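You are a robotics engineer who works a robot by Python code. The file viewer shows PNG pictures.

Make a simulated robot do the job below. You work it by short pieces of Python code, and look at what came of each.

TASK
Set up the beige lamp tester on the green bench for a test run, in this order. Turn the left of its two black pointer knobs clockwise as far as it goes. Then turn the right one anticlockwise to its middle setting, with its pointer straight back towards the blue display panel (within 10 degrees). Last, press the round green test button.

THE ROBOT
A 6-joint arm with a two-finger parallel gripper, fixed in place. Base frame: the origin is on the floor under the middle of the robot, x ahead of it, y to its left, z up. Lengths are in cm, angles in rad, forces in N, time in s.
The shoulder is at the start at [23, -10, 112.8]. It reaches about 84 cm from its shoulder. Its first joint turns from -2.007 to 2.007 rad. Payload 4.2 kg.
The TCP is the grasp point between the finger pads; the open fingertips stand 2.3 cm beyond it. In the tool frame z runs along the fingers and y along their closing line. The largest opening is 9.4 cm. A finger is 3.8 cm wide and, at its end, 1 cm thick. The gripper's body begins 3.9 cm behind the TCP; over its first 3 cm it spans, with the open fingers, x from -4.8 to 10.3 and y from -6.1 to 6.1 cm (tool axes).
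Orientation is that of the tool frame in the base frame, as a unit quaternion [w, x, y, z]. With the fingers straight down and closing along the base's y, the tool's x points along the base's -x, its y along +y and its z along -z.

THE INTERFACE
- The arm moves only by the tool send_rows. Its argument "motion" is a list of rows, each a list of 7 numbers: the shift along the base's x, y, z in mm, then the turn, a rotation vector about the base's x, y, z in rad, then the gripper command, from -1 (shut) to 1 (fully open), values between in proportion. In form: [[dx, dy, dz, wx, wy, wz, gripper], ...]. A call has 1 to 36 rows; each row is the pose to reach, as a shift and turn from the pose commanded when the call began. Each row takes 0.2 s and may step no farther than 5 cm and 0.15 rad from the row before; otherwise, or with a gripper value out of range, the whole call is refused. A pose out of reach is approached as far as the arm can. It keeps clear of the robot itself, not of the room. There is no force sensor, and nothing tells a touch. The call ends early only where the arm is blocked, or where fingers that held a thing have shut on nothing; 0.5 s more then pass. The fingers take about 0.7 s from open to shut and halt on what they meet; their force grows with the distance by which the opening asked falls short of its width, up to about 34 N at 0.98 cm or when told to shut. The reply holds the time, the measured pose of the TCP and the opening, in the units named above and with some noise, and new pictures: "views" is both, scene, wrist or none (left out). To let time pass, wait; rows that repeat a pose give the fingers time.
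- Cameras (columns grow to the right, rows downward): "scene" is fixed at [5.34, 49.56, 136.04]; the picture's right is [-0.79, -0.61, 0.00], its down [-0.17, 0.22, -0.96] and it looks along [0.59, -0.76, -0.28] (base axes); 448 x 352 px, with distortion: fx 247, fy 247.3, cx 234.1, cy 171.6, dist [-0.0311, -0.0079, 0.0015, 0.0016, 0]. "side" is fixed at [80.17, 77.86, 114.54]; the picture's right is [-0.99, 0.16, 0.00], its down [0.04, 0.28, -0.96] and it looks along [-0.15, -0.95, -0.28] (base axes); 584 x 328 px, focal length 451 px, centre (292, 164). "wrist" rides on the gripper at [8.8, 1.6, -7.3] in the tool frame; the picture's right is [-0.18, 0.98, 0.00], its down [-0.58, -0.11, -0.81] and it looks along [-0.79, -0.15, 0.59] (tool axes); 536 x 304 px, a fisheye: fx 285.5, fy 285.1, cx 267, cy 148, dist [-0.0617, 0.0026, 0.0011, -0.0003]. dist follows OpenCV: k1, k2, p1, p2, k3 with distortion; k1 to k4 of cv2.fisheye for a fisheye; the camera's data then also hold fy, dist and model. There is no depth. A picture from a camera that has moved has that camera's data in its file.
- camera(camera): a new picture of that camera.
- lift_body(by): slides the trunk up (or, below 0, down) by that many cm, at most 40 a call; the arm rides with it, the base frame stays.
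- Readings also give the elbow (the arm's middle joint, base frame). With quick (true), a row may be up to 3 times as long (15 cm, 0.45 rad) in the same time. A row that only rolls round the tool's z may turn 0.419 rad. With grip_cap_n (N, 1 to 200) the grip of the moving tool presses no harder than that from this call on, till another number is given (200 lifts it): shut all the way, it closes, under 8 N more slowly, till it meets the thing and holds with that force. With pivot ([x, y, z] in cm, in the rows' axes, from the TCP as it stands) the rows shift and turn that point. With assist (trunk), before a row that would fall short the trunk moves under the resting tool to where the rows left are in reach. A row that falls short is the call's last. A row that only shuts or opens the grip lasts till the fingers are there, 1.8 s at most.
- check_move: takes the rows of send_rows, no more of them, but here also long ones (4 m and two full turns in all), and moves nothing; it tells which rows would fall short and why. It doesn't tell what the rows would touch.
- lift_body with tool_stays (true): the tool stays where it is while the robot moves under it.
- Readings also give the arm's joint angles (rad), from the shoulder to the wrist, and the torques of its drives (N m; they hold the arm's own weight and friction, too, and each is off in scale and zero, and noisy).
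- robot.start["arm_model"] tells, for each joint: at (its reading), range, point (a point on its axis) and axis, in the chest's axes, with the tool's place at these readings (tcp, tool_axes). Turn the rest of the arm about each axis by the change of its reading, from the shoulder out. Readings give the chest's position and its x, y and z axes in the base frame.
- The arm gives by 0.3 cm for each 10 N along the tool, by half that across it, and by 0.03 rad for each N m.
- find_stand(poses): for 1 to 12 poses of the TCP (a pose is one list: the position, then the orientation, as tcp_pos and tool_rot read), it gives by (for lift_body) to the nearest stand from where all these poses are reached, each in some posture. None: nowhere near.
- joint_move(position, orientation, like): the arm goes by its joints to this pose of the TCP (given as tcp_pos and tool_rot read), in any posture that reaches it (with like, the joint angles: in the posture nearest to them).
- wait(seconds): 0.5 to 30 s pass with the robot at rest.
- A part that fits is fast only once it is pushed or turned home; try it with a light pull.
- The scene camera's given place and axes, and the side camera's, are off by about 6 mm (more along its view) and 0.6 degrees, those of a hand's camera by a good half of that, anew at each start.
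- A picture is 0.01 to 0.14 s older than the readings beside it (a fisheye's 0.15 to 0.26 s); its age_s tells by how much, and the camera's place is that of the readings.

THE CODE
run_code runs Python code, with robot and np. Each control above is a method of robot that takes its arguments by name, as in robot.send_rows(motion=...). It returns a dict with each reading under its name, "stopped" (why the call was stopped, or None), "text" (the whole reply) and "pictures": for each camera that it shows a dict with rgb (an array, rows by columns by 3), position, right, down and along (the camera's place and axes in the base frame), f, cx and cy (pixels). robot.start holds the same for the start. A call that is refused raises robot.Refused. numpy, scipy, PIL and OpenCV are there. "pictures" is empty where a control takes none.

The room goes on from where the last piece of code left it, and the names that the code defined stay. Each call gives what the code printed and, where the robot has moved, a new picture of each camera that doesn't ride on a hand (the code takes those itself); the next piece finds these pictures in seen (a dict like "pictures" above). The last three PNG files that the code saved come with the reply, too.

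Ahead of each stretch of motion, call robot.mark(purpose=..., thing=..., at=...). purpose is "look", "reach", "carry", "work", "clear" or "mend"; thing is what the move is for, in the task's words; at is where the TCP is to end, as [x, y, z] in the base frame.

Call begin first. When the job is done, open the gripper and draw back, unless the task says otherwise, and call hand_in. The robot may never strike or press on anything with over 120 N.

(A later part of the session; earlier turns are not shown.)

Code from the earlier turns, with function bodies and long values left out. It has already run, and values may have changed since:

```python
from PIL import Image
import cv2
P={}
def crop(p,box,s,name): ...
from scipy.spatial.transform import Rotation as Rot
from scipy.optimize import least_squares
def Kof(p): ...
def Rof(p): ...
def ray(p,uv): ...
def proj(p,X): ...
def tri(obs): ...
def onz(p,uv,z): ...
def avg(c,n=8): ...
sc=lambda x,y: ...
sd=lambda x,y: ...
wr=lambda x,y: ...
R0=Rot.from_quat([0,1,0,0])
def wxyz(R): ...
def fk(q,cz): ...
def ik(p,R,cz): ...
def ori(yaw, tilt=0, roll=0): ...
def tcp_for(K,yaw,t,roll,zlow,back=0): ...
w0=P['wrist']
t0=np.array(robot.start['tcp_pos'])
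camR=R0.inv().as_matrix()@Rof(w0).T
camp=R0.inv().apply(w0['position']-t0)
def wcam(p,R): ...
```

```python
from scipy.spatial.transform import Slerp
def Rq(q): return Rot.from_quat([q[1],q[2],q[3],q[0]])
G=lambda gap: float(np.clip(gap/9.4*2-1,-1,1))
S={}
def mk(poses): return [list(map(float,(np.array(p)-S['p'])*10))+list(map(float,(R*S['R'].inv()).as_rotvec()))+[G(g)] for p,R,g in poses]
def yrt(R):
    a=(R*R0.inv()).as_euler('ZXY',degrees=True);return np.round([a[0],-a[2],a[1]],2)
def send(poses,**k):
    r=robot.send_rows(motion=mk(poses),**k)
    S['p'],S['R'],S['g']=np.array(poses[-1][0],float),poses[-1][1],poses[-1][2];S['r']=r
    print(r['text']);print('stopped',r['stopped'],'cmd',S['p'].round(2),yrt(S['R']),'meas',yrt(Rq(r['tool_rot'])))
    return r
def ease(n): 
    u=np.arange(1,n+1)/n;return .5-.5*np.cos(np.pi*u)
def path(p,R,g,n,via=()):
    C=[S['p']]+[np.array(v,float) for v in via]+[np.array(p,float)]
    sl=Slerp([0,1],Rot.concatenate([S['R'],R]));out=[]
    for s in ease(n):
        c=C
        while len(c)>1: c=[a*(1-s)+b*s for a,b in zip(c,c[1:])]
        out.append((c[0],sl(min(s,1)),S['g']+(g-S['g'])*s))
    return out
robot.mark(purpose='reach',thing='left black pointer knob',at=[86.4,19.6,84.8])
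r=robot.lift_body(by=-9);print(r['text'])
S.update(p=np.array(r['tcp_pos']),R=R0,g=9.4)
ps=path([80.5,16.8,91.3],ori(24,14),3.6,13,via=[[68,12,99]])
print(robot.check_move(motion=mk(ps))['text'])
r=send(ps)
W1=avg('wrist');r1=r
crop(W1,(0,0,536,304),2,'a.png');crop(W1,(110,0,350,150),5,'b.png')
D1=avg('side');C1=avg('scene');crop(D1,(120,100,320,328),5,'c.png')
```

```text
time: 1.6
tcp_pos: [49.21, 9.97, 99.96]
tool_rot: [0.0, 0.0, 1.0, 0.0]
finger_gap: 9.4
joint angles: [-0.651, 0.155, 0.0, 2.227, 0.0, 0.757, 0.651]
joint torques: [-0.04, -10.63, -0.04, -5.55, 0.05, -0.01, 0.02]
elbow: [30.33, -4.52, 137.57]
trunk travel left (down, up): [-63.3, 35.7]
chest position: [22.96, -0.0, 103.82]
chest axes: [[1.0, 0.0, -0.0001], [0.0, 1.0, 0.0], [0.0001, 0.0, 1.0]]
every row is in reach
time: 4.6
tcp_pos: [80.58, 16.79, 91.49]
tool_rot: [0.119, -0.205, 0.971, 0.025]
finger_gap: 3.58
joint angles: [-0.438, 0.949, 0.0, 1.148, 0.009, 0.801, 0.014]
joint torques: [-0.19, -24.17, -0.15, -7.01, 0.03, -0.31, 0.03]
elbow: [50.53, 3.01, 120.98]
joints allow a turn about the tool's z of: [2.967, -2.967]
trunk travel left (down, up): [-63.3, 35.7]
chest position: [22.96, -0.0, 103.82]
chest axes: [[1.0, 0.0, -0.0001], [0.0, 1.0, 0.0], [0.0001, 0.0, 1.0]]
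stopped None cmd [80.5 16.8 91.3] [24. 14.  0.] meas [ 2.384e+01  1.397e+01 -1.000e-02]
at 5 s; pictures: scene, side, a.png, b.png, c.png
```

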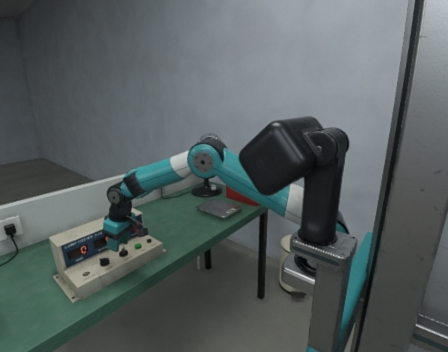

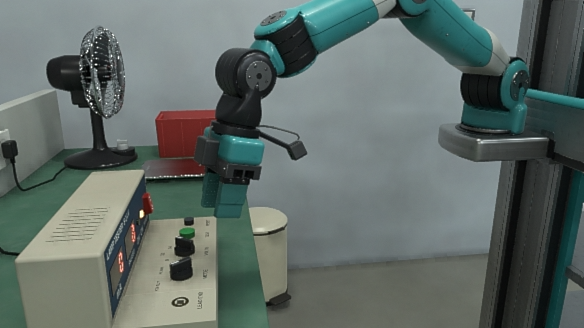

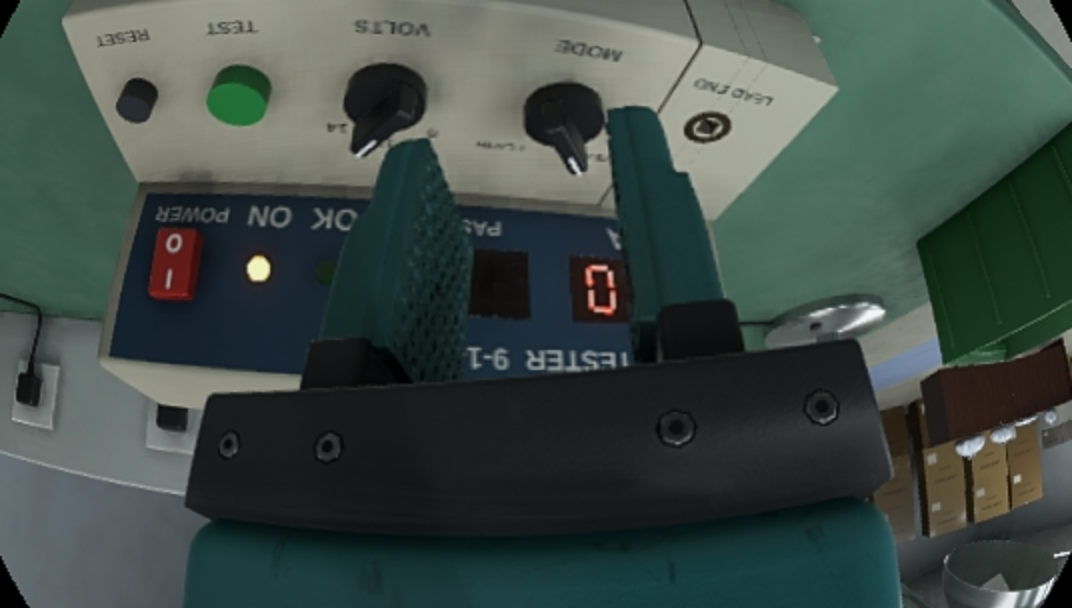

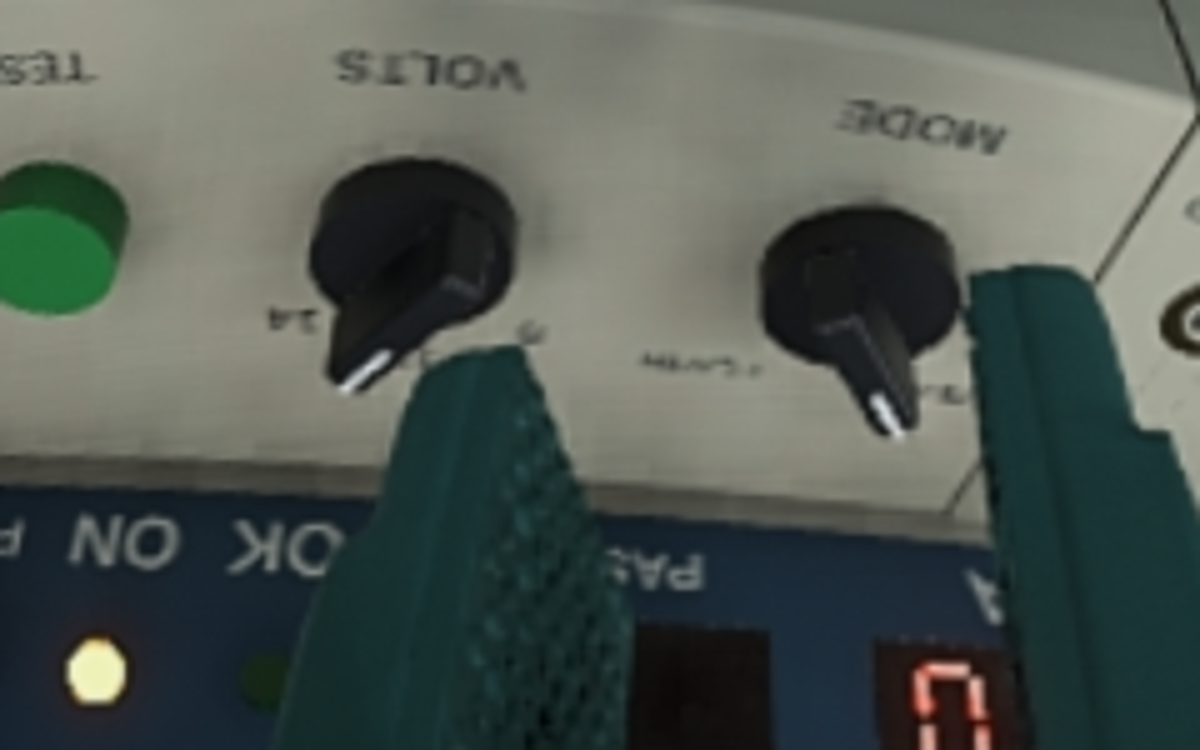

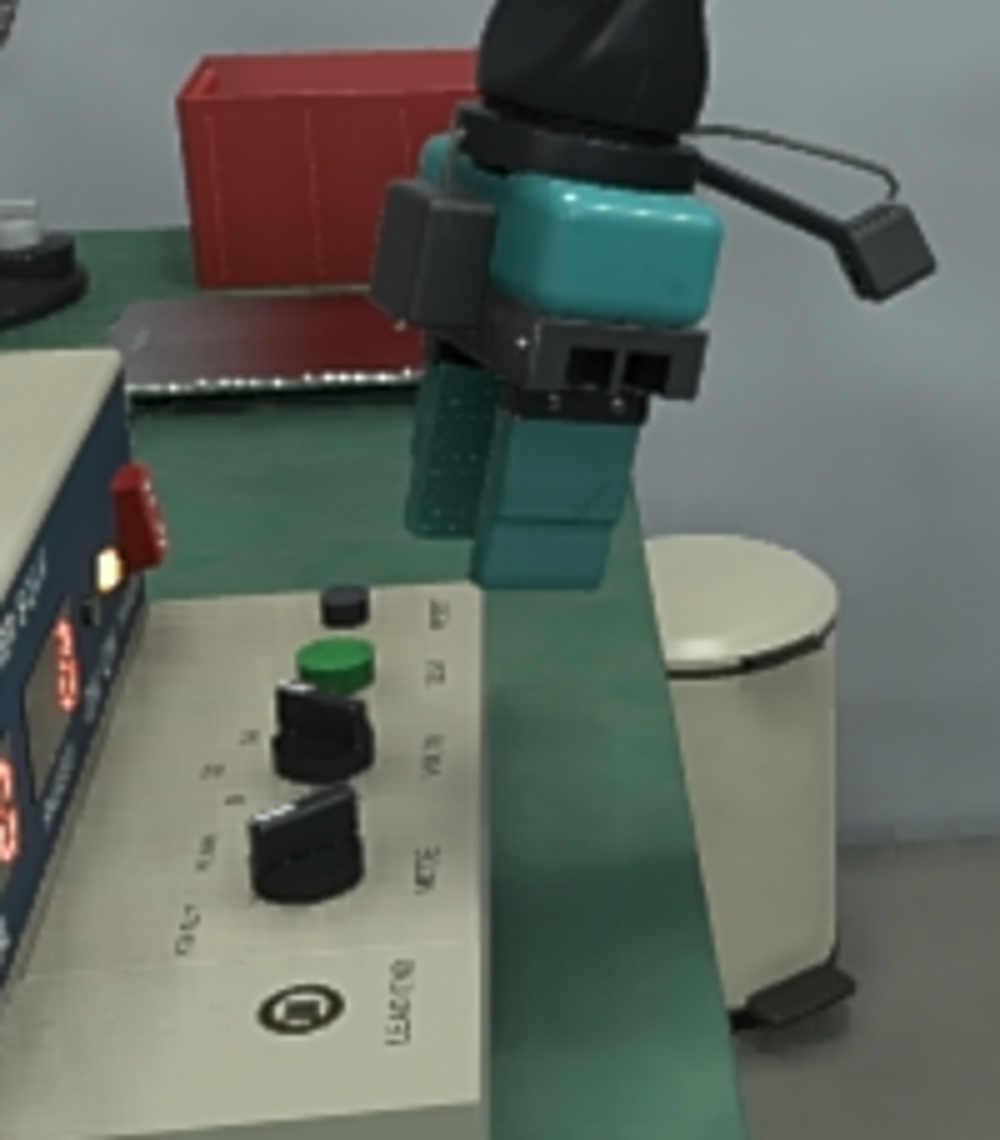

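```python
cr=lambda x0,y0,s:(lambda x,y:(x0+x/s-.5,y0+y/s-.5))
w5=cr(110,0,5);s9=cr(370,0,9);s5=cr(120,100,5);c10=cr(160,140,10);s16=cr(160,220,16);w7=cr(225,90,7)
V={'scene':(P['scene'],0),'side':(P['side'],1),'w0':(P['wrist'],2),'w1':(W1,2)}
T0=(np.array([49.23,10,108.92]),R0);T1=(np.array(r1['tcp_pos']),Rq(r1['tool_rot']))
def toolpose(w):
    R=Rot.from_matrix(Rof(w).T@np.linalg.inv(camR));return w['position']-R.apply([8.82,1.64,-7.3]),R
print(toolpose(P['wrist'])[0],toolpose(W1)[0],yrt(toolpose(W1)[1]))
T0=toolpose(P['wrist']);T1=toolpose(W1)
tp=lambda T,x,y:T[0]+T[1].apply([x,y,2.3])
known=[('w0',tp(T0,1.9,4.7),wr(744,97)),('w0',tp(T0,1.9,-4.7),wr(311,164)),('w0',tp(T0,-1.9,-4.7),wr(371,263)),('w0',tp(T0,-1.9,4.7),wr(735,215)),
('w1',tp(T1,1.9,1.79),w5(970,274)),('w1',tp(T1,1.9,-1.79),w5(522,346)),('w1',tp(T1,-1.9,-1.79),w5(632,600)),
('side',tp(T0,1.9,5.7),s9(680,763)),('side',tp(T0,-1.9,4.7),s9(443,762)),('side',tp(T0,1.9,-4.7),s9(412,700)),('side',tp(T0,-1.9,-5.7),s9(208,697)),
('side',tp(T1,1.9,2.79),s5(600,589)),('side',tp(T1,-1.9,1.79),s5(470,580)),('side',tp(T1,-1.9,-2.79),s5(406,528)),
('scene',tp(T0,-1.9,5.7),c10(138,848)),('scene',tp(T0,1.9,5.7),c10(243,889)),('scene',tp(T0,1.9,4.7),c10(266,880)),('scene',tp(T0,1.9,-4.7),c10(538,733))]
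free={'green':{'scene':sc(783,402),'side':s16(432,172),'w0':w7(430,395),'w1':wr(238,105)},
'reset':{'scene':sc(873,360),'side':sd(693,270),'w0':w7(259,413),'w1':wr(134,108)},
'deckFR':{'scene':sc(978,384),'side':sd(884,254),'w0':w7(124,299),'w1':wr(64,24)},
'deckFL':{'scene':sc(301,741),'side':sd(889,981),'w1':wr(838,89)},
'deckBR':{'scene':sc(838,308),'side':sd(418,286),'w0':w7(213,533),'w1':wr(138,182)},
'lead':{'scene':sc(371,632),'side':sd(631,852),'w1':wr(708,127)},
'Lwhite':{'side':s16(238,682),'w1':w5(885,415),'w0':w7(895,401)},
'Rwhite':{'side':s16(308,273),'w1':w5(365,371),'w0':w7(627,430)},
'Ltail':{'side':s16(468,595),'w1':w5(838,323)},
'Rtail':{'side':s16(507,331),'w1':w5(462,286)},
'on':{'scene':sc(688,292),'side':sd(360,238),'w0':w7(479,627),'w1':w5(96,672)},
}
def adj(p,d):
    q=dict(p);M=Rof(p).T;q['position']=p['position']+M@d[:3]
    q['right'],q['down'],q['along']=(M@Rot.from_rotvec(d[3:]).as_matrix()).T;return q
def BA():
    names=list(free)
    X0=[tri([(V[v][0],u) for v,u in free[n].items()])[0] for n in names]
    def res(x):
        D=x[:18].reshape(3,6);X=x[18:].reshape(-1,3);C={v:adj(p,D[i]) for v,(p,i) in V.items()}
        e=[(proj(C[v],Y)[0]-u)/(1.5 if v[0]=='w' else .7) for v,Y,u in known]
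        for n,Y in zip(names,X): e+=[(proj(C[v],Y)[0]-u)/.5 for v,u in free[n].items()]
        s=np.array([.5,.5,.9,.01,.01,.01]);e+=[D[0]/s,D[1]/s,D[2]/s/.6]
        return np.concatenate(e)
    s=least_squares(res,np.r_[np.zeros(18),np.ravel(X0)],loss='soft_l1')
    D=s.x[:18].reshape(3,6);print(D.round(3));print(s.fun.round(1))
    X=dict(zip(names,s.x[18:].reshape(-1,3)))
    for n in X: print(n,X[n].round(2))
    return D,X
D,X=BA()
for k in 'LR':
    d=X[k+'white']-X[k+'tail'];print(k,np.degrees(np.arctan2(d[1],d[0])))
def ortho(p,z,xr=(81,93),yr=(-1,25),s=45):
    xs=np.arange(xr[1],xr[0],-1/s);ys=np.arange(yr[1],yr[0],-1/s)
    g=np.stack(np.meshgrid(xs,ys,indexing='ij'),-1);g=np.dstack([g,np.full(g.shape[:2],z)])
    u=proj(p,g.reshape(-1,3)).reshape(len(xs),len(ys),2).astype(np.float32)
    im=cv2.remap(np.asarray(p['rgb'],np.float32),u[...,0],u[...,1],cv2.INTER_CUBIC)
    im=(255*(np.clip(im,0,255)/255)**.6).astype(np.uint8)
    for x in range(int(xr[0])+1,int(xr[1])+1):
        cv2.putText(im,str(x),(2,int((xr[1]-x)*s)),0,.4,(255,0,0))
        for y in range(int(yr[0])+1,int(yr[1])+1):
            cv2.circle(im,(int((yr[1]-y)*s),int((xr[1]-x)*s)),1,(255,0,0),-1)
            cv2.putText(im,str(y),(int((yr[1]-y)*s),12),0,.4,(255,0,0))
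    return im
W1a=adj(W1,D[2])
Image.fromarray(np.vstack([ortho(W1a,z) for z in (X['Lwhite'][2],X['green'][2])])).save('a.png')
```

```text
[ 49.22  10.09 108.91] [80.6659221  16.94007718 91.52857718] [23.93 13.85 -0.17]
[[ 0.068 -0.033 -0.091 -0.002 -0.007  0.009]
 [ 0.081  0.002 -0.975 -0.007 -0.001  0.005]
 [ 0.037 -0.01   0.036 -0.009  0.006  0.003]]
[-2.6  0.   1.1 -0.8  1.2 -0.1 -2.6  1.4 -2.8 -0.1  0.8 -0.9  1.2  2.8
  0.2  0.  -0.9 -0.   1.  -0.3 -0.2 -0.   1.6  0.5 -0.1 -0.5  0.3 -0.5
  0.2 -0.4 -0.3  0.4  1.  -0.6 -0.2  0.6 -0.4  0.2 -0.   0.   0.2  0.5
 -0.1 -0.2 -0.3 -0.2  0.3  0.7  0.   0.4 -0.2  0.1 -0.7 -0.2 -2.2  0.1
  1.1  1.1 -1.  -1.3 -0.1  0.  -2.  -0.5  0.5 -0.8  1.3  0.  -0.4 -0.4
  0.4 -2.1  0.   0.2 -0.1 -0.1  0.4  0.3 -0.2  0.3 -0.2 -0.3 -0.  -0.2
  0.3 -0.1  0.3  0.4  0.2  0.1 -0.9  0.5  0.7  0.7 -0.2  0.4  0.3  0.3
 -0.1  0.2  0.1  0.2 -0.2 -0.5 -0.4 -0.5  0.3 -0.   0.1 -0.1 -0.1 -0.2
 -0.7  0.9  0.2  0.  -1.1 -0.7 -0.1  0.5  0.1 -0.   0.1 -1.5  0.9  0.5]
green [87.15  7.24 82.11]
reset [87.09  2.18 82.08]
deckFR [82.55 -0.68 81.02]
deckFL [82.26 31.35 81.17]
deckBR [94.49 -0.81 80.99]
lead [86.8  26.85 81.2 ]
Lwhite [87.85 20.75 83.6 ]
Rwhite [87.85 12.7  83.6 ]
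Ltail [85.9  19.44 83.5 ]
Rtail [85.88 14.05 83.47]
on [94.14  7.65 85.9 ]
L 33.84741306949739
R -34.4678286689804
at 5 s; pictures: a.png
```

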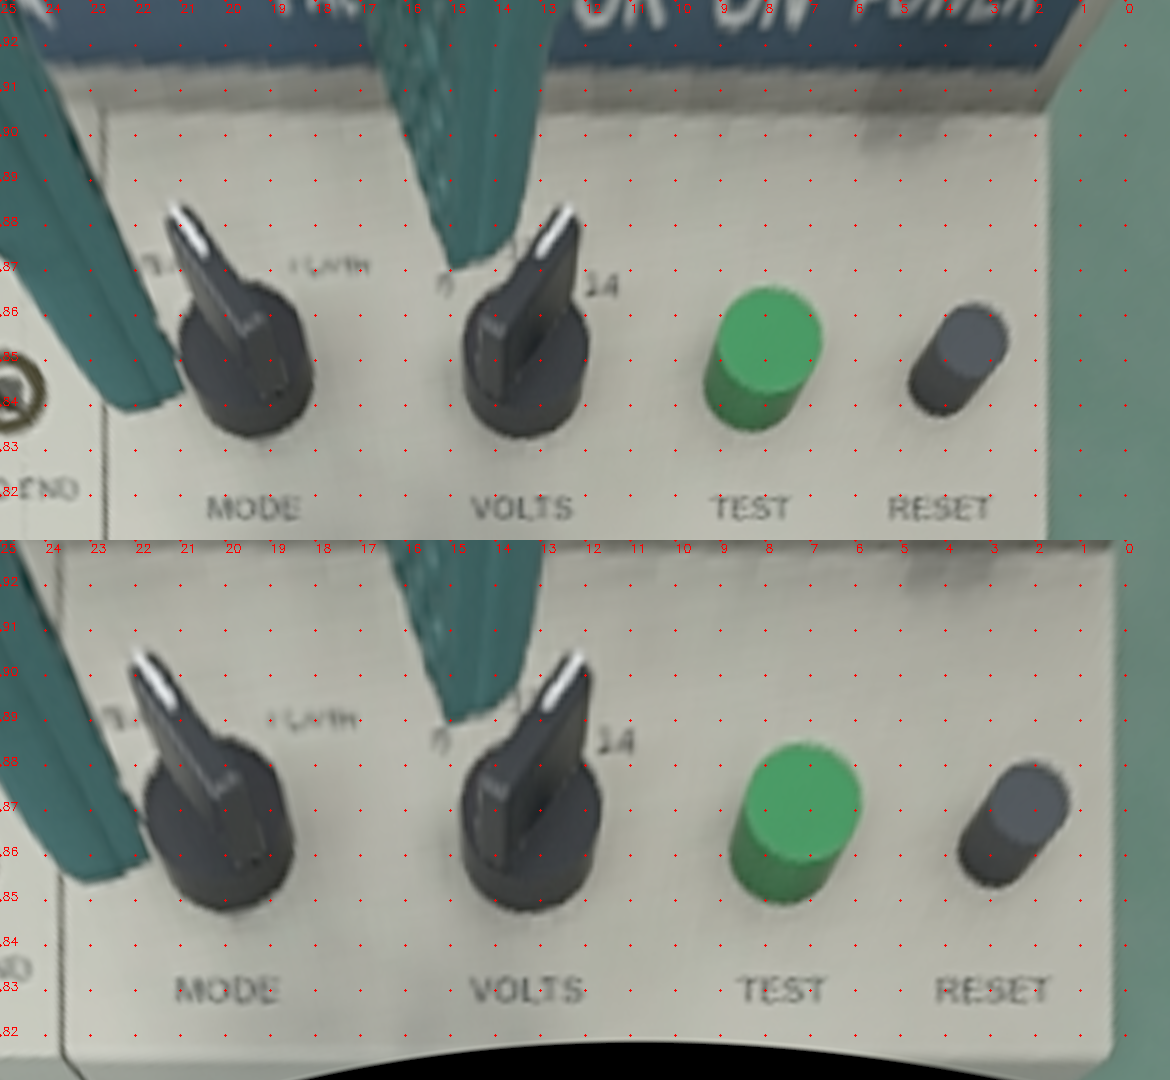

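```python
KL=(87.0,20.2);KR=(87.05,13.25);KG=(87.13,7.24)
S['p']=S['p']+[.1,.05,.18]
for yaw,roll in [(35,0),(15,0),(0,1.5),(-15,4.5),(-35,9),(-40,10)]:
    print(yaw,roll,ik(*tcp_for(KL,yaw,17,roll,82.3,1.6),103.8))
p,R=tcp_for(KL,35,17,0,82.3,1.6)
robot.mark(purpose='reach',thing='left black pointer knob',at=list(map(float,p)))
ps=path(p,R,2.8,7,via=[p+[-1,-.6,4]])
c=robot.check_move(motion=mk(ps))['text'];print(c)
if 'every row' in c:
    r=send(ps)
    W2=avg('wrist',4);D2=avg('side',4)
    crop(W2,(130,0,400,200),4,'a.png');crop(D2,(120,190,240,310),8,'b.png')
    print(proj(adj(W2,D[2]),[X['Lwhite'],X['Ltail']]))
```

```text
35 0 (array([-0.42,  1.32,  0.59, -0.1 ,  0.93, -0.11]), np.float64(0.0))
15 0 (array([-0.47,  1.32,  0.59,  0.1 ,  0.94,  0.12]), np.float64(0.0))
0 1.5 (array([-0.49,  1.35,  0.53,  0.21,  0.98,  0.31]), np.float64(0.0))
-15 4.5 (array([-0.51,  1.37,  0.5 ,  0.28,  0.99,  0.53]), np.float64(0.0))
-35 9 (array([-0.54,  1.38,  0.48,  0.38,  0.98,  0.82]), np.float64(0.0))
-40 10 (array([-0.55,  1.4 ,  0.44,  0.43,  1.  ,  0.88]), np.float64(0.0))
every row is in reach
time: 6.4
tcp_pos: [86.68, 19.9, 85.23]
tool_rot: [0.141, -0.296, 0.944, 0.045]
finger_gap: 2.87
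joint angles: [-0.414, 1.318, 0.0, 0.593, -0.099, 0.935, -0.108]
joint torques: [0.53, -23.17, -0.21, -6.27, 0.17, -0.44, 0.03]
elbow: [54.97, 3.69, 108.97]
joints allow a turn about the tool's z of: [2.967, -2.793]
trunk travel left (down, up): [-63.3, 35.7]
chest position: [22.93, -0.01, 103.84]
chest axes: [[1.0, 0.0, 0.0002], [0.0, 1.0, 0.0001], [-0.0002, -0.0001, 1.0]]
stopped None cmd [86.63 19.94 85.06] [35. 17.  0.] meas [34.83 17.02  0.09]
[[268.01863863 111.92389318]
 [258.99680265  84.60611832]]
at 6 s; pictures: scene, side, a.png, b.png
```

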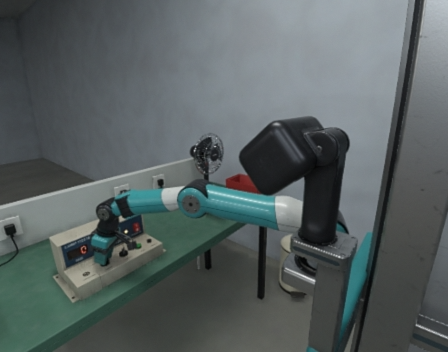

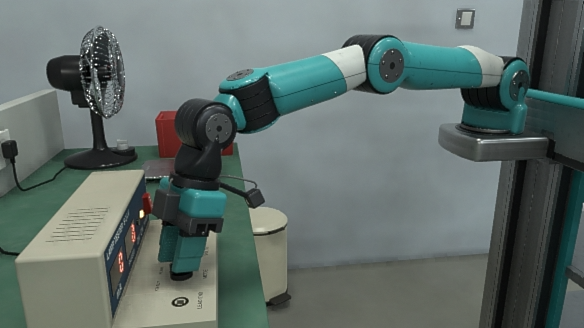

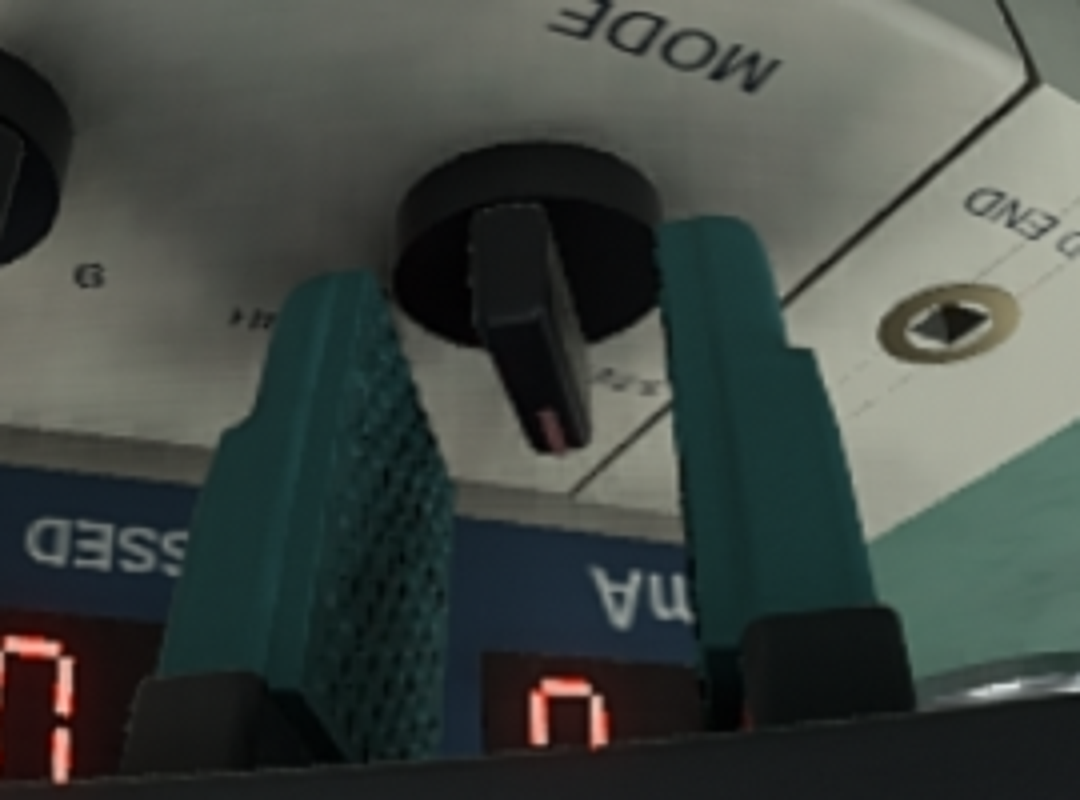

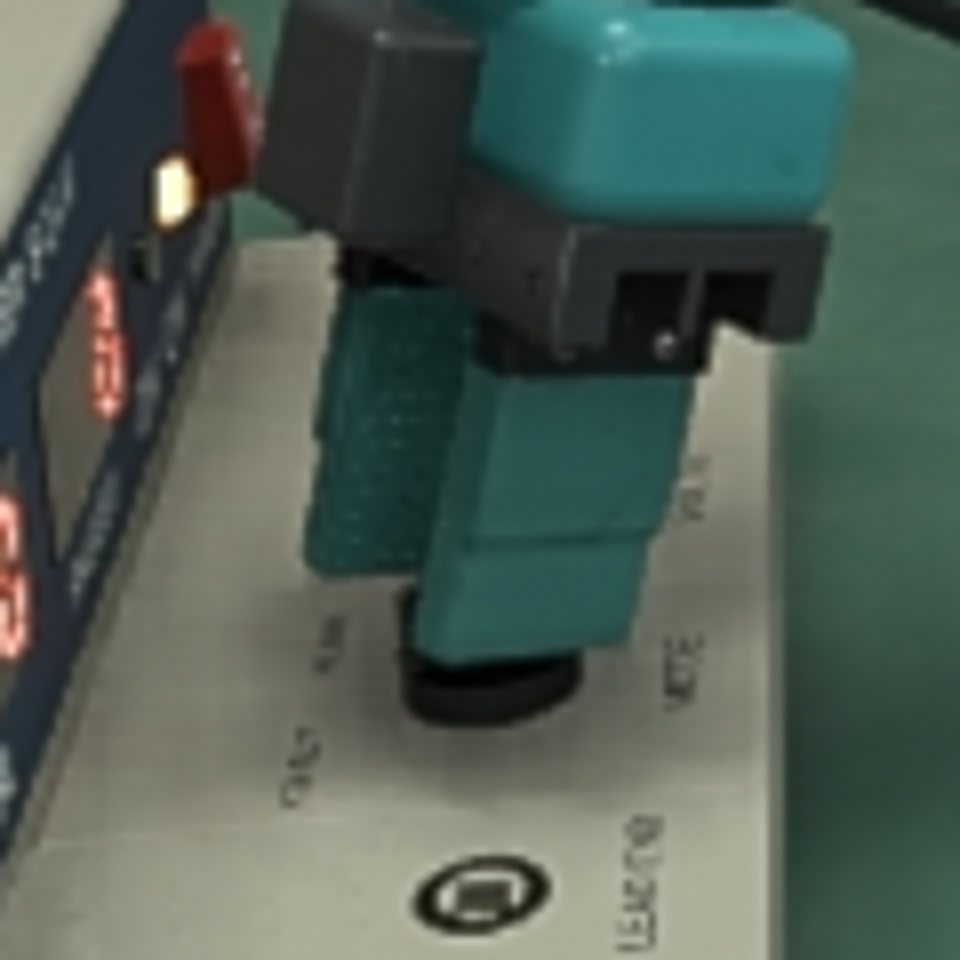

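```python
w4=cr(130,0,4);s8=cr(120,190,8)
V['w2']=(W2,2);T2=toolpose(W2);print(T2[0],yrt(T2[1]))
free['Lwhite']['w2']=w4(550,430);free['Ltail']['w2']=w4(512,322);free['lead']['w2']=w4(950,323)
free['seam']={'w1':w5(1197,110),'w2':w4(1037,78),'w0':w7(1012,203)}
free['Lfoot']={'w1':w5(830,252),'w2':w4(510,205)}
known+=[('w2',tp(T2,1.9,1.43),w4(660,226)),('w2',tp(T2,1.9,-1.43),w4(374,270)),('w2',tp(T2,-1.9,-1.43),w4(455,490))]
D,X=BA()
Image.fromarray(np.vstack([np.hstack([ortho(adj(w,D[2]),z,(83,91),(16,24),60) for z in (X['Lwhite'][2],X['Lfoot'][2])]) for w in (W1,W2)])).save('a.png')
def intool(w,uv,y):
    T=toolpose(w);wa=adj(w,D[2]);o=T[1].inv().apply(wa['position']-T[0]);d=T[1].inv().apply(ray(wa,uv));q=o+d*(y-o[1])/d[1];return q.round(2),(T[0]+T[1].apply(q)).round(2)
print(intool(W2,w4(374,270),-1.43),intool(W2,w4(455,490),-1.43))
```

```text
[86.78147354 20.00273563 85.09109344] [34.98 17.18 -0.  ]
[[-0.089 -0.177 -0.444 -0.003 -0.003  0.008]
 [ 0.156  0.007 -1.086 -0.007 -0.002  0.003]
 [ 0.015  0.091 -0.024 -0.002  0.003  0.007]]
[-2.6 -0.2  2.1 -0.5  2.1  0.2 -2.2  1.1 -2.4 -0.2  1.7 -0.7  2.   2.9
  0.1  0.2 -1.   0.   1.1 -0.2 -0.1  0.   1.4 -0.2 -0.2 -1.3  0.4 -1.3
  0.2 -0.4 -0.3  0.4  0.9 -0.7 -0.5  0.6 -2.2 -0.5  0.9 -0.6  1.6  0.6
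 -0.2  0.2 -0.1  0.1  0.4  2.  -0.2 -0.4 -0.  -0.2  0.4  0.7 -0.1  2.
  0.  -0.1 -0.3 -0.2 -1.5  0.   0.7  2.6 -0.6 -1.5 -0.5 -0.2 -2.7 -0.6
  0.5 -1.3  1.6  0.1 -0.2 -0.3  0.3 -0.4  0.1  0.1 -0.1  0.2  0.9  0.6
 -0.1 -2.  -0.3  2.6  0.   0.5 -1.2 -3.4  0.7  0.2  0.2  0.8  0.1  0.2
  0.1 -0.2 -0.3  1.9  0.3  1.2 -1.6 -1.7  0.3  1.   0.1  0.1 -0.   0.
  0.2  0.1 -0.2 -0.6  0.1  1.1  0.2 -0.6  0.1 -5.1 -0.1  1.4 -1.1 -1.1
  0.6 -3.4 -0.4  0.6 -0.2 -0.4 -0.5 -0.3 -0.3  0.8  0.3  0.  -1.2 -0.7
 -0.2  0.3  0.1  0.3 -0.  -0.4  0.5  1.2]
green [87.19  7.08 81.92]
reset [87.13  1.96 81.87]
deckFR [82.51 -0.91 80.83]
deckFL [82.27 31.4  81.1 ]
deckBR [94.57 -1.09 80.72]
lead [86.76 26.84 81.04]
Lwhite [87.85 20.66 83.38]
Rwhite [87.89 12.6  83.45]
Ltail [85.94 19.36 83.3 ]
Rtail [85.91 13.98 83.35]
on [94.22  7.48 85.71]
seam [82.05 24.02 81.12]
Lfoot [86.19 19.52 81.52]
(array([ 2.02, -1.43,  2.08]), array([86.52, 18.08, 82.51])) (array([-1.47, -1.43,  1.99]), array([89.23, 19.97, 83.62]))
at 6 s; pictures: a.png
```

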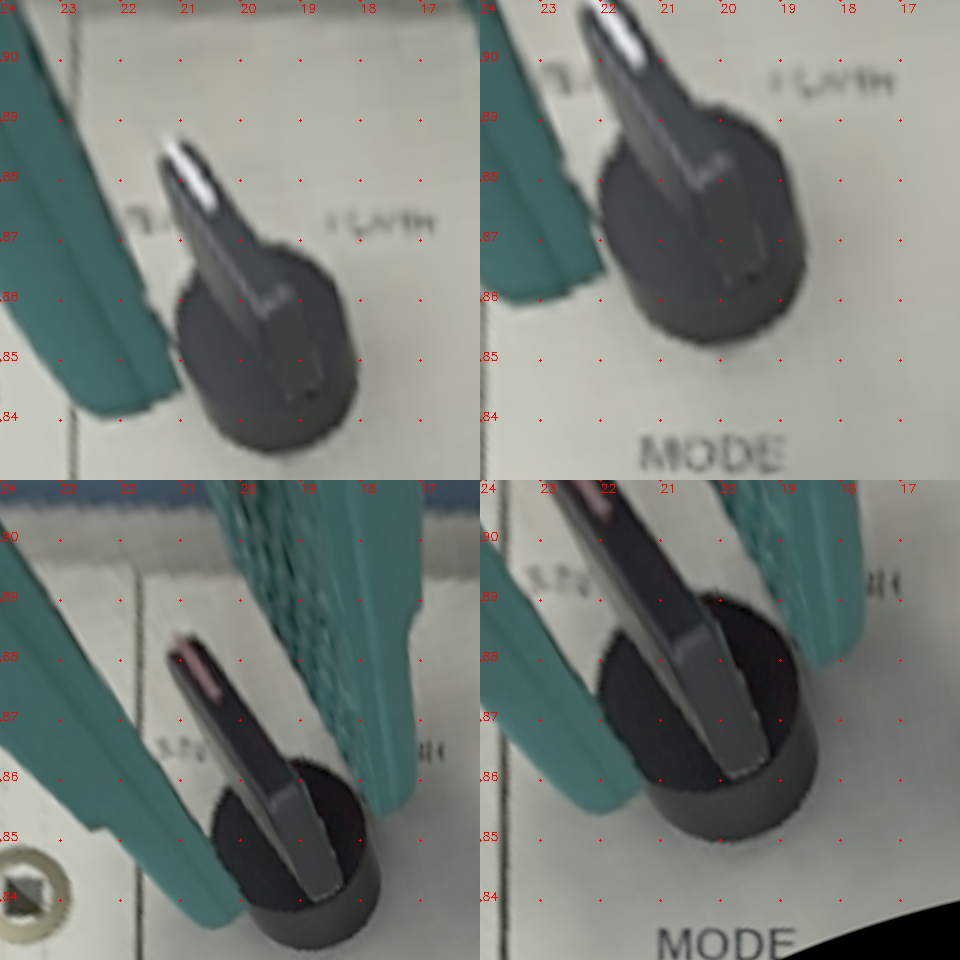

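```python
KL=(86.97,20.17)
rollL=lambda y: float(np.interp(-y,[-35,-15,0,15,35,45],[0,0,1.5,4.5,9,11.3]))
def poseL(y,g=0): return (*tcp_for(KL,y,17,rollL(y),82.0+.012*rollL(y),1.6),g)
def poseK(K,y,t,roll,zlow,back,g,zp=82.7):
    p,R=tcp_for(K,y,t,0,zlow,back);R2=ori(y,t,roll);o=np.array([K[0],K[1],zp])
    return o+(R2*R.inv()).apply(p-o),R2,g
def poseL(y,g=0): return poseK(KL,y,17,rollL(y),82.0+.012*rollL(y),1.6,g)
turn=[poseL(35-71*s) for s in ease(15)]
c=robot.check_move(motion=mk([poseL(35)]+turn+[poseL(-42)]))['text'];print(c)
if 'every row' in c:
    robot.mark(purpose='reach',thing='left black pointer knob',at=list(map(float,poseL(35)[0])))
    r=send([poseL(35,2.0),poseL(35,0)],grip_cap_n=14)
    W3=avg('wrist',3);crop(W3,(130,0,400,200),4,'a.png')
    if .3<r['finger_gap']<1.1 and not r['stopped']:
        robot.mark(purpose='work',thing='left black pointer knob',at=list(map(float,turn[-1][0])))
        r=send(turn)
        W4=avg('wrist',4);D4=avg('side',4)
        crop(W4,(130,0,400,200),4,'b.png');crop(D4,(120,190,240,310),8,'c.png')
```

```text
every row is in reach
time: 6.9
tcp_pos: [86.68, 19.9, 85.21]
tool_rot: [0.143, -0.298, 0.943, 0.046]
finger_gap: 2.87
joint angles: [-0.414, 1.316, 0.0, 0.597, -0.101, 0.932, -0.108]
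joint torques: [0.49, -20.82, 0.03, -4.72, 0.21, -0.3, 0.01]
elbow: [54.9, 3.81, 108.43]
joints allow a turn about the tool's z of: [2.967, -2.793]
trunk travel left (down, up): [-63.3, 35.7]
chest position: [22.91, -0.01, 103.85]
chest axes: [[1.0, 0.0, 0.0004], [0.0, 1.0, 0.0001], [-0.0004, -0.0001, 1.0]]
stopped None cmd [86.6  19.91 84.76] [35. 17.  0.] meas [35.09 17.27  0.09]
at 7 s; pictures: scene, side, a.png
```

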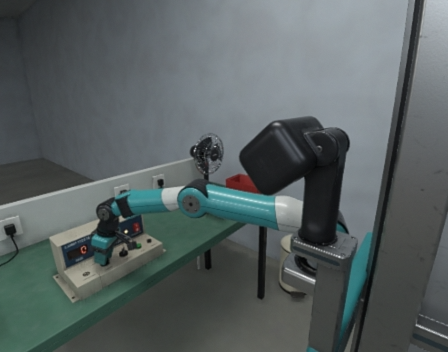

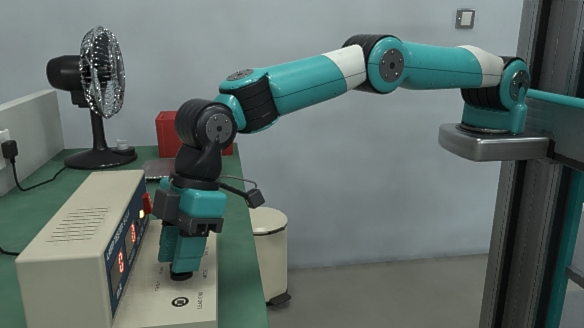

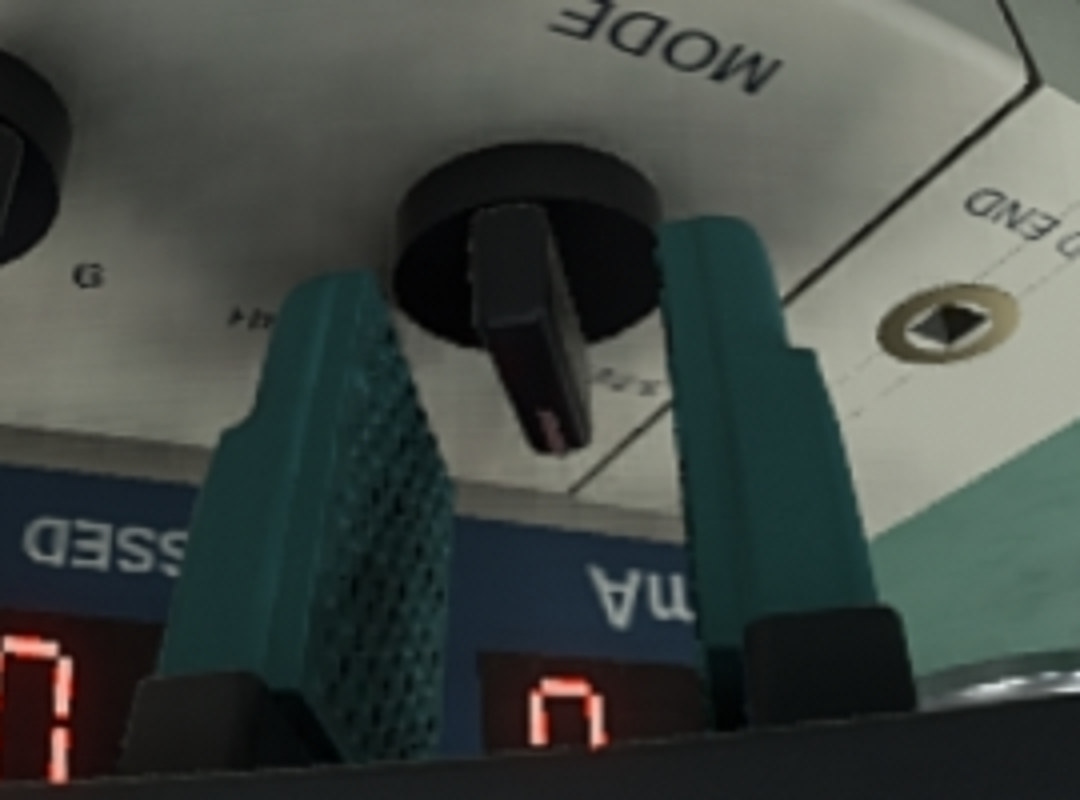

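```python
r=robot.wait(seconds=0.6);print(r['text'])
W3=avg('wrist',3);crop(W3,(130,0,400,200),4,'a.png');D3=avg('side',4);crop(D3,(120,190,240,310),8,'c.png')
```

```text
time: 7.5
tcp_pos: [86.68, 19.9, 85.21]
tool_rot: [0.143, -0.298, 0.943, 0.046]
finger_gap: 2.87
joint angles: [-0.414, 1.316, 0.0, 0.597, -0.101, 0.93, -0.108]
joint torques: [0.19, -20.56, -0.12, -4.68, 0.2, -0.38, 0.03]
elbow: [54.9, 3.81, 108.43]
trunk travel left (down, up): [-63.3, 35.7]
chest position: [22.92, -0.01, 103.83]
chest axes: [[1.0, 0.0, 0.0004], [0.0, 1.0, 0.0001], [-0.0004, -0.0001, 1.0]]
at 8 s; pictures: scene, side, a.png, c.png
```

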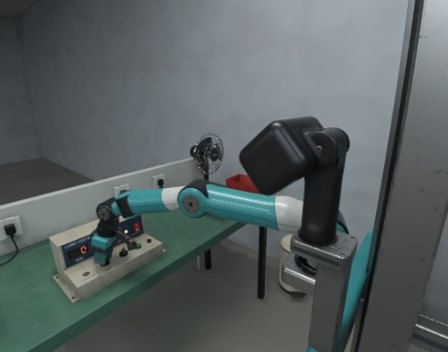

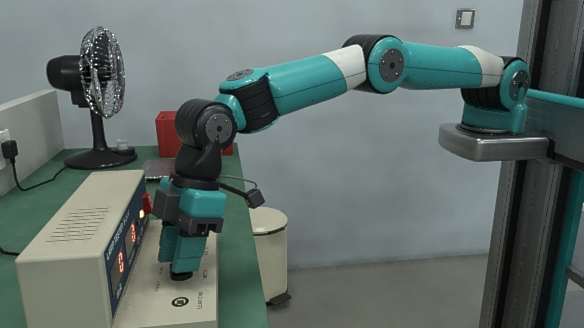

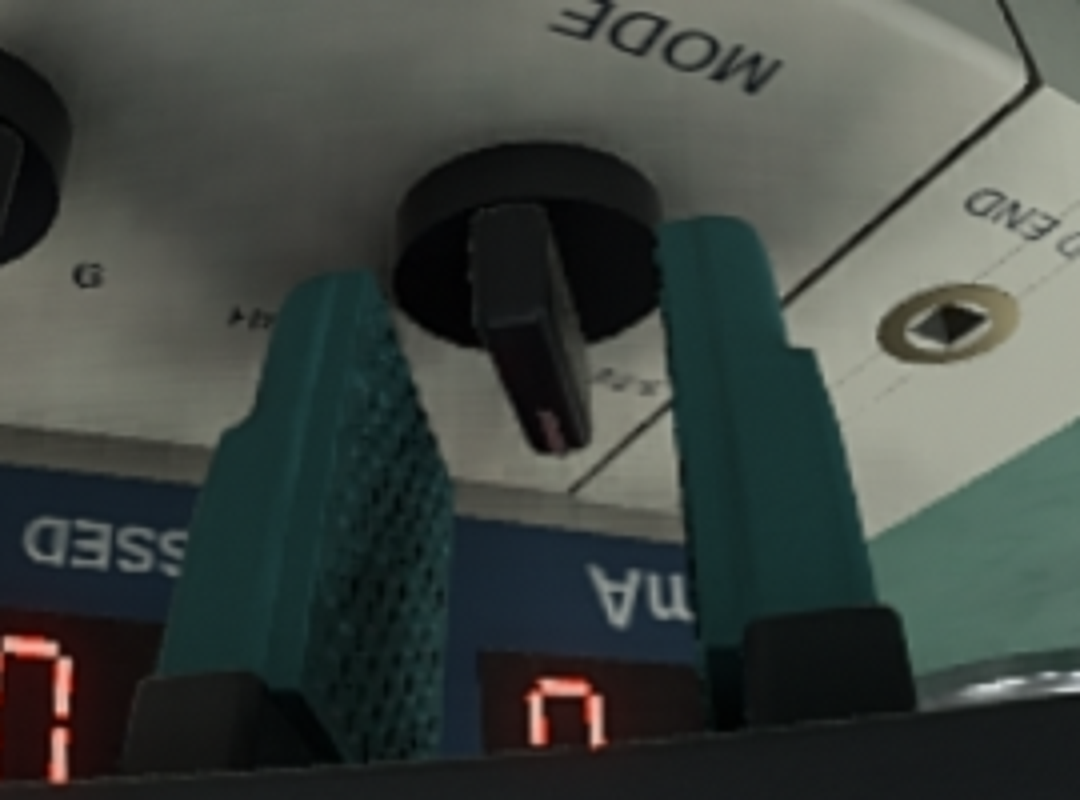

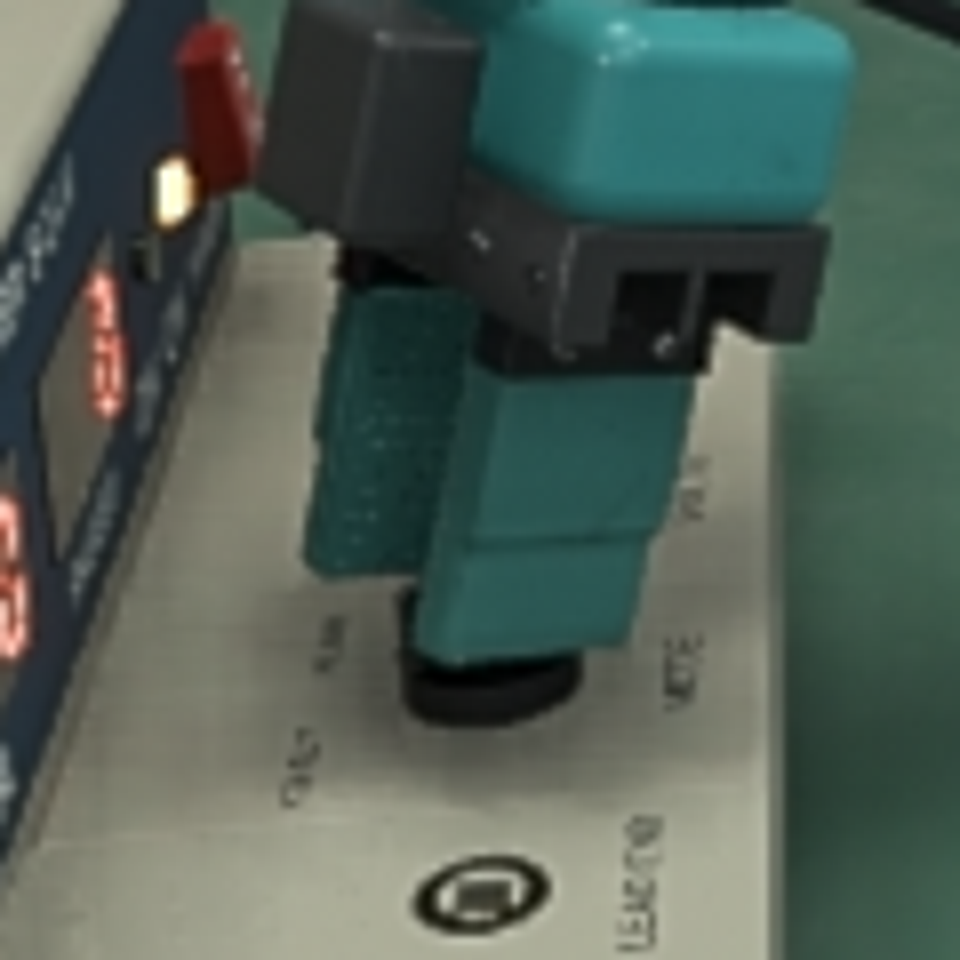

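```python
robot.mark(purpose='work',thing='left black pointer knob',at=list(map(float,poseL(-36)[0])))
r=send([poseL(y) for y in (32,27,21,15,10)])
W4=avg('wrist',4);D4=avg('side',4)
crop(W4,(130,0,400,200),4,'b.png');crop(D4,(120,190,240,310),8,'c.png')
Image.fromarray(ortho(adj(W4,D[2]),83.38,(83,91),(16,24),90)).save('a.png')
```

```text
time: 8.9
tcp_pos: [86.71, 19.96, 85.09]
tool_rot: [0.148, -0.086, 0.985, 0.016]
finger_gap: 2.83
joint angles: [-0.476, 1.328, 0.0, 0.571, 0.141, 0.951, 0.173]
joint torques: [-1.47, -19.89, -0.1, -4.66, -0.25, -0.24, 0.06]
elbow: [53.85, 6.0, 108.56]
joints allow a turn about the tool's z of: [2.793, -3.142]
trunk travel left (down, up): [-63.3, 35.7]
chest position: [22.93, -0.02, 103.83]
chest axes: [[1.0, -0.0003, 0.0003], [0.0003, 1.0, 0.0002], [-0.0003, -0.0002, 1.0]]
stopped None cmd [86.52 20.07 84.76] [10.  17.   0.5] meas [10.03 17.12  0.35]
at 9 s; pictures: scene, side, b.png, c.png, a.png
```

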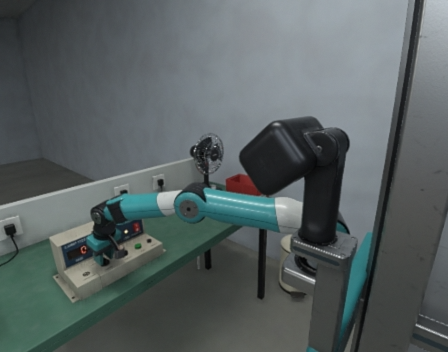

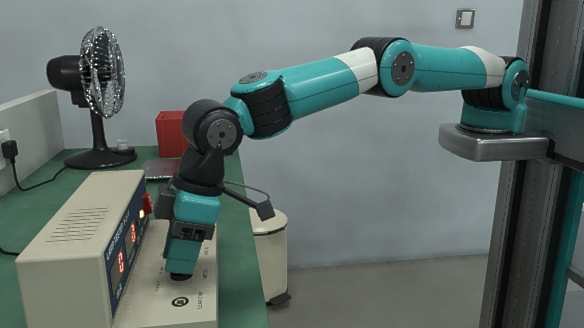

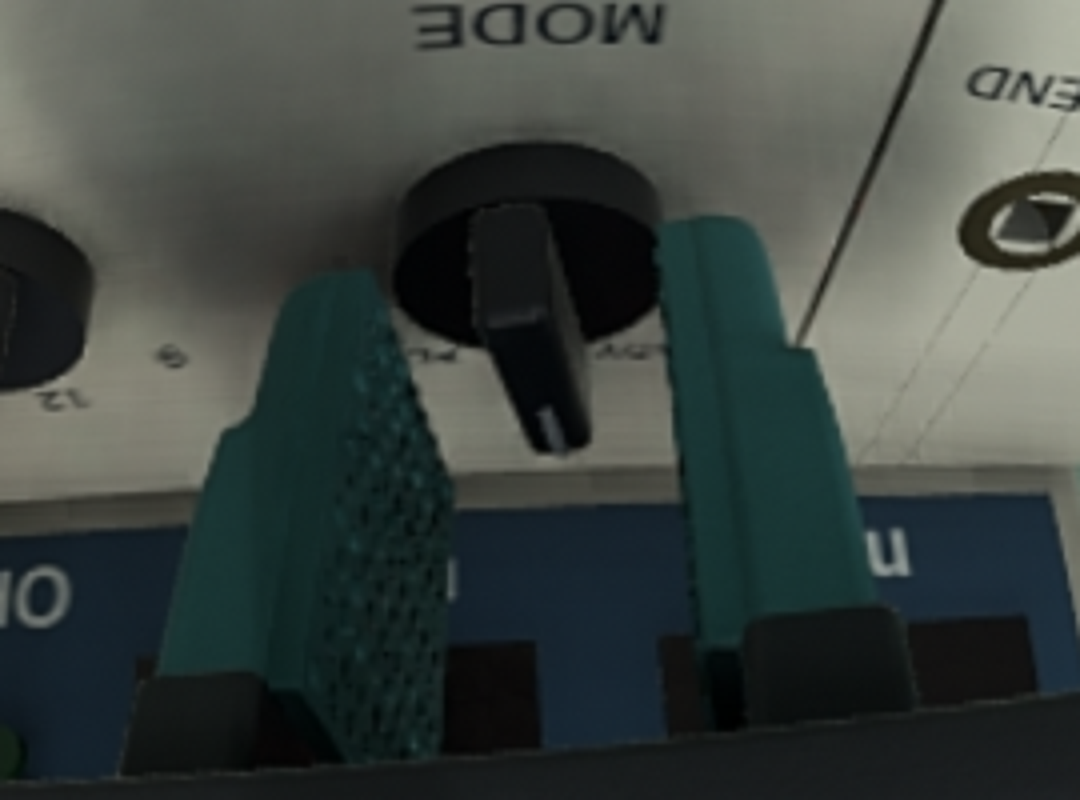

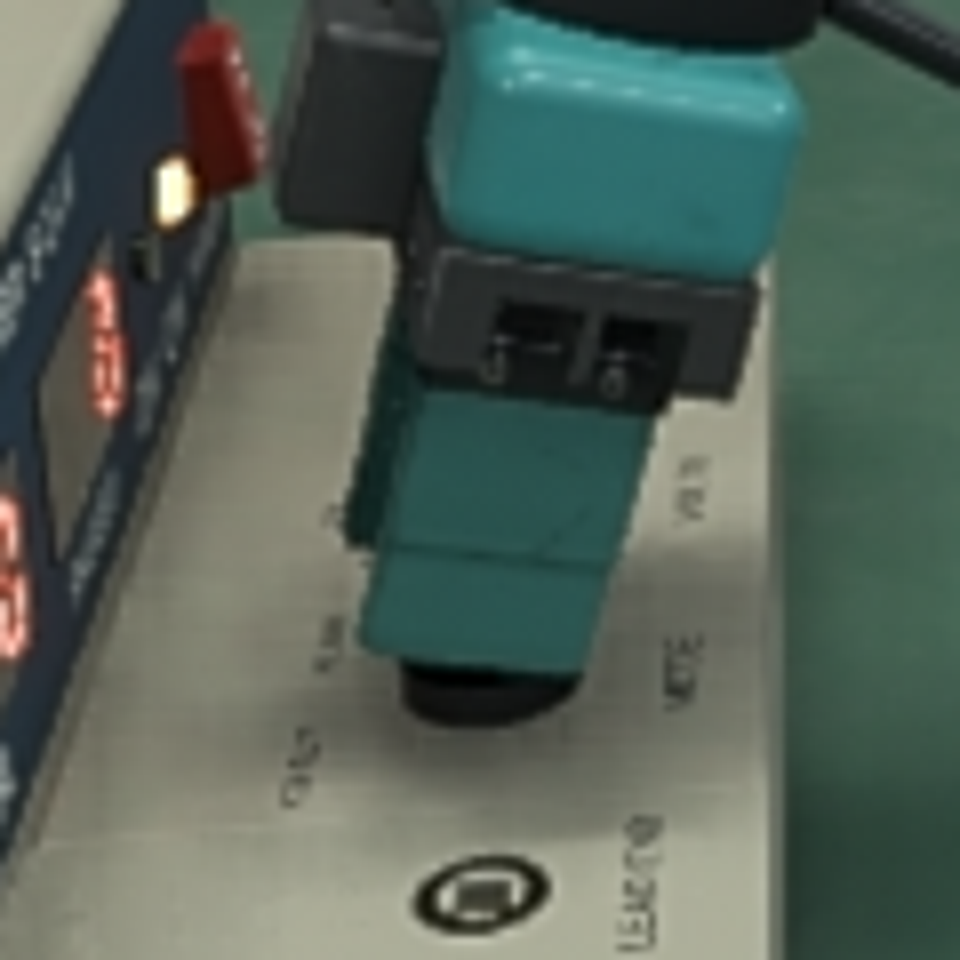

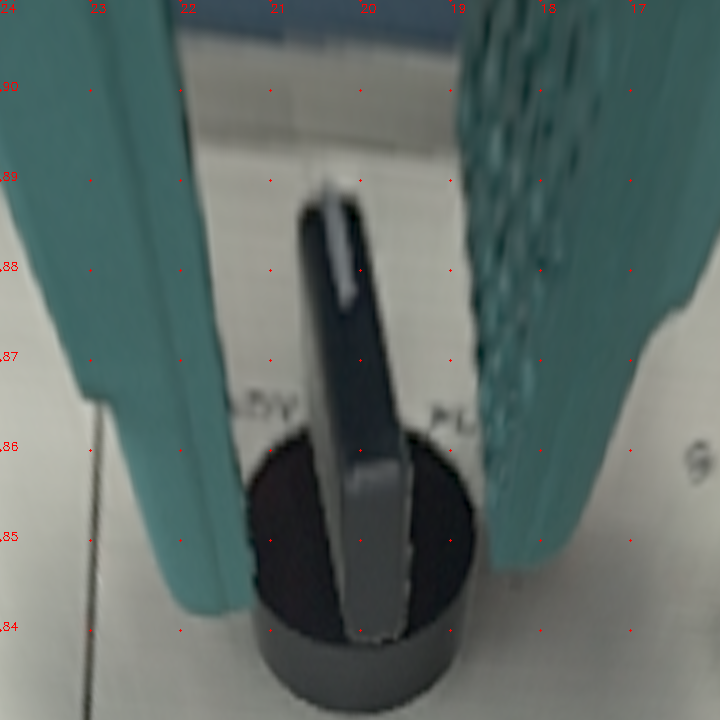

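```python
KL=(87.02,20.12)
robot.mark(purpose='work',thing='left black pointer knob',at=list(map(float,poseL(-40)[0])))
r=send([poseL(y) for y in (6,0,-6,-12,-18,-24,-29,-33,-37,-40)])
W5=avg('wrist',4);D5=avg('side',4)
crop(W5,(130,0,400,200),4,'b.png');crop(D5,(120,190,240,310),8,'c.png')
Image.fromarray(ortho(adj(W5,D[2]),83.45,(83,91),(16,24),90)).save('a.png')
```

```text
time: 11.2
tcp_pos: [86.15, 19.71, 85.45]
tool_rot: [0.169, 0.349, 0.922, 0.026]
finger_gap: 2.54
joint angles: [-0.546, 1.395, 0.0, 0.438, 0.449, 1.011, 0.85]
joint torques: [-5.7, -20.57, -0.13, -6.88, -1.99, -1.38, 0.34]
elbow: [52.86, 8.19, 105.98]
joints allow a turn about the tool's z of: [2.269, -3.84]
trunk travel left (down, up): [-63.3, 35.7]
chest position: [22.93, -0.12, 103.85]
chest axes: [[1.0, -0.0004, 0.0006], [0.0004, 1.0, 0.0005], [-0.0006, -0.0005, 1.0]]
stopped None cmd [86.42 20.12 84.84] [-40.    17.    10.15] meas [-40.01  17.29   9.54]
at 11 s; pictures: scene, side, b.png, c.png, a.png
```

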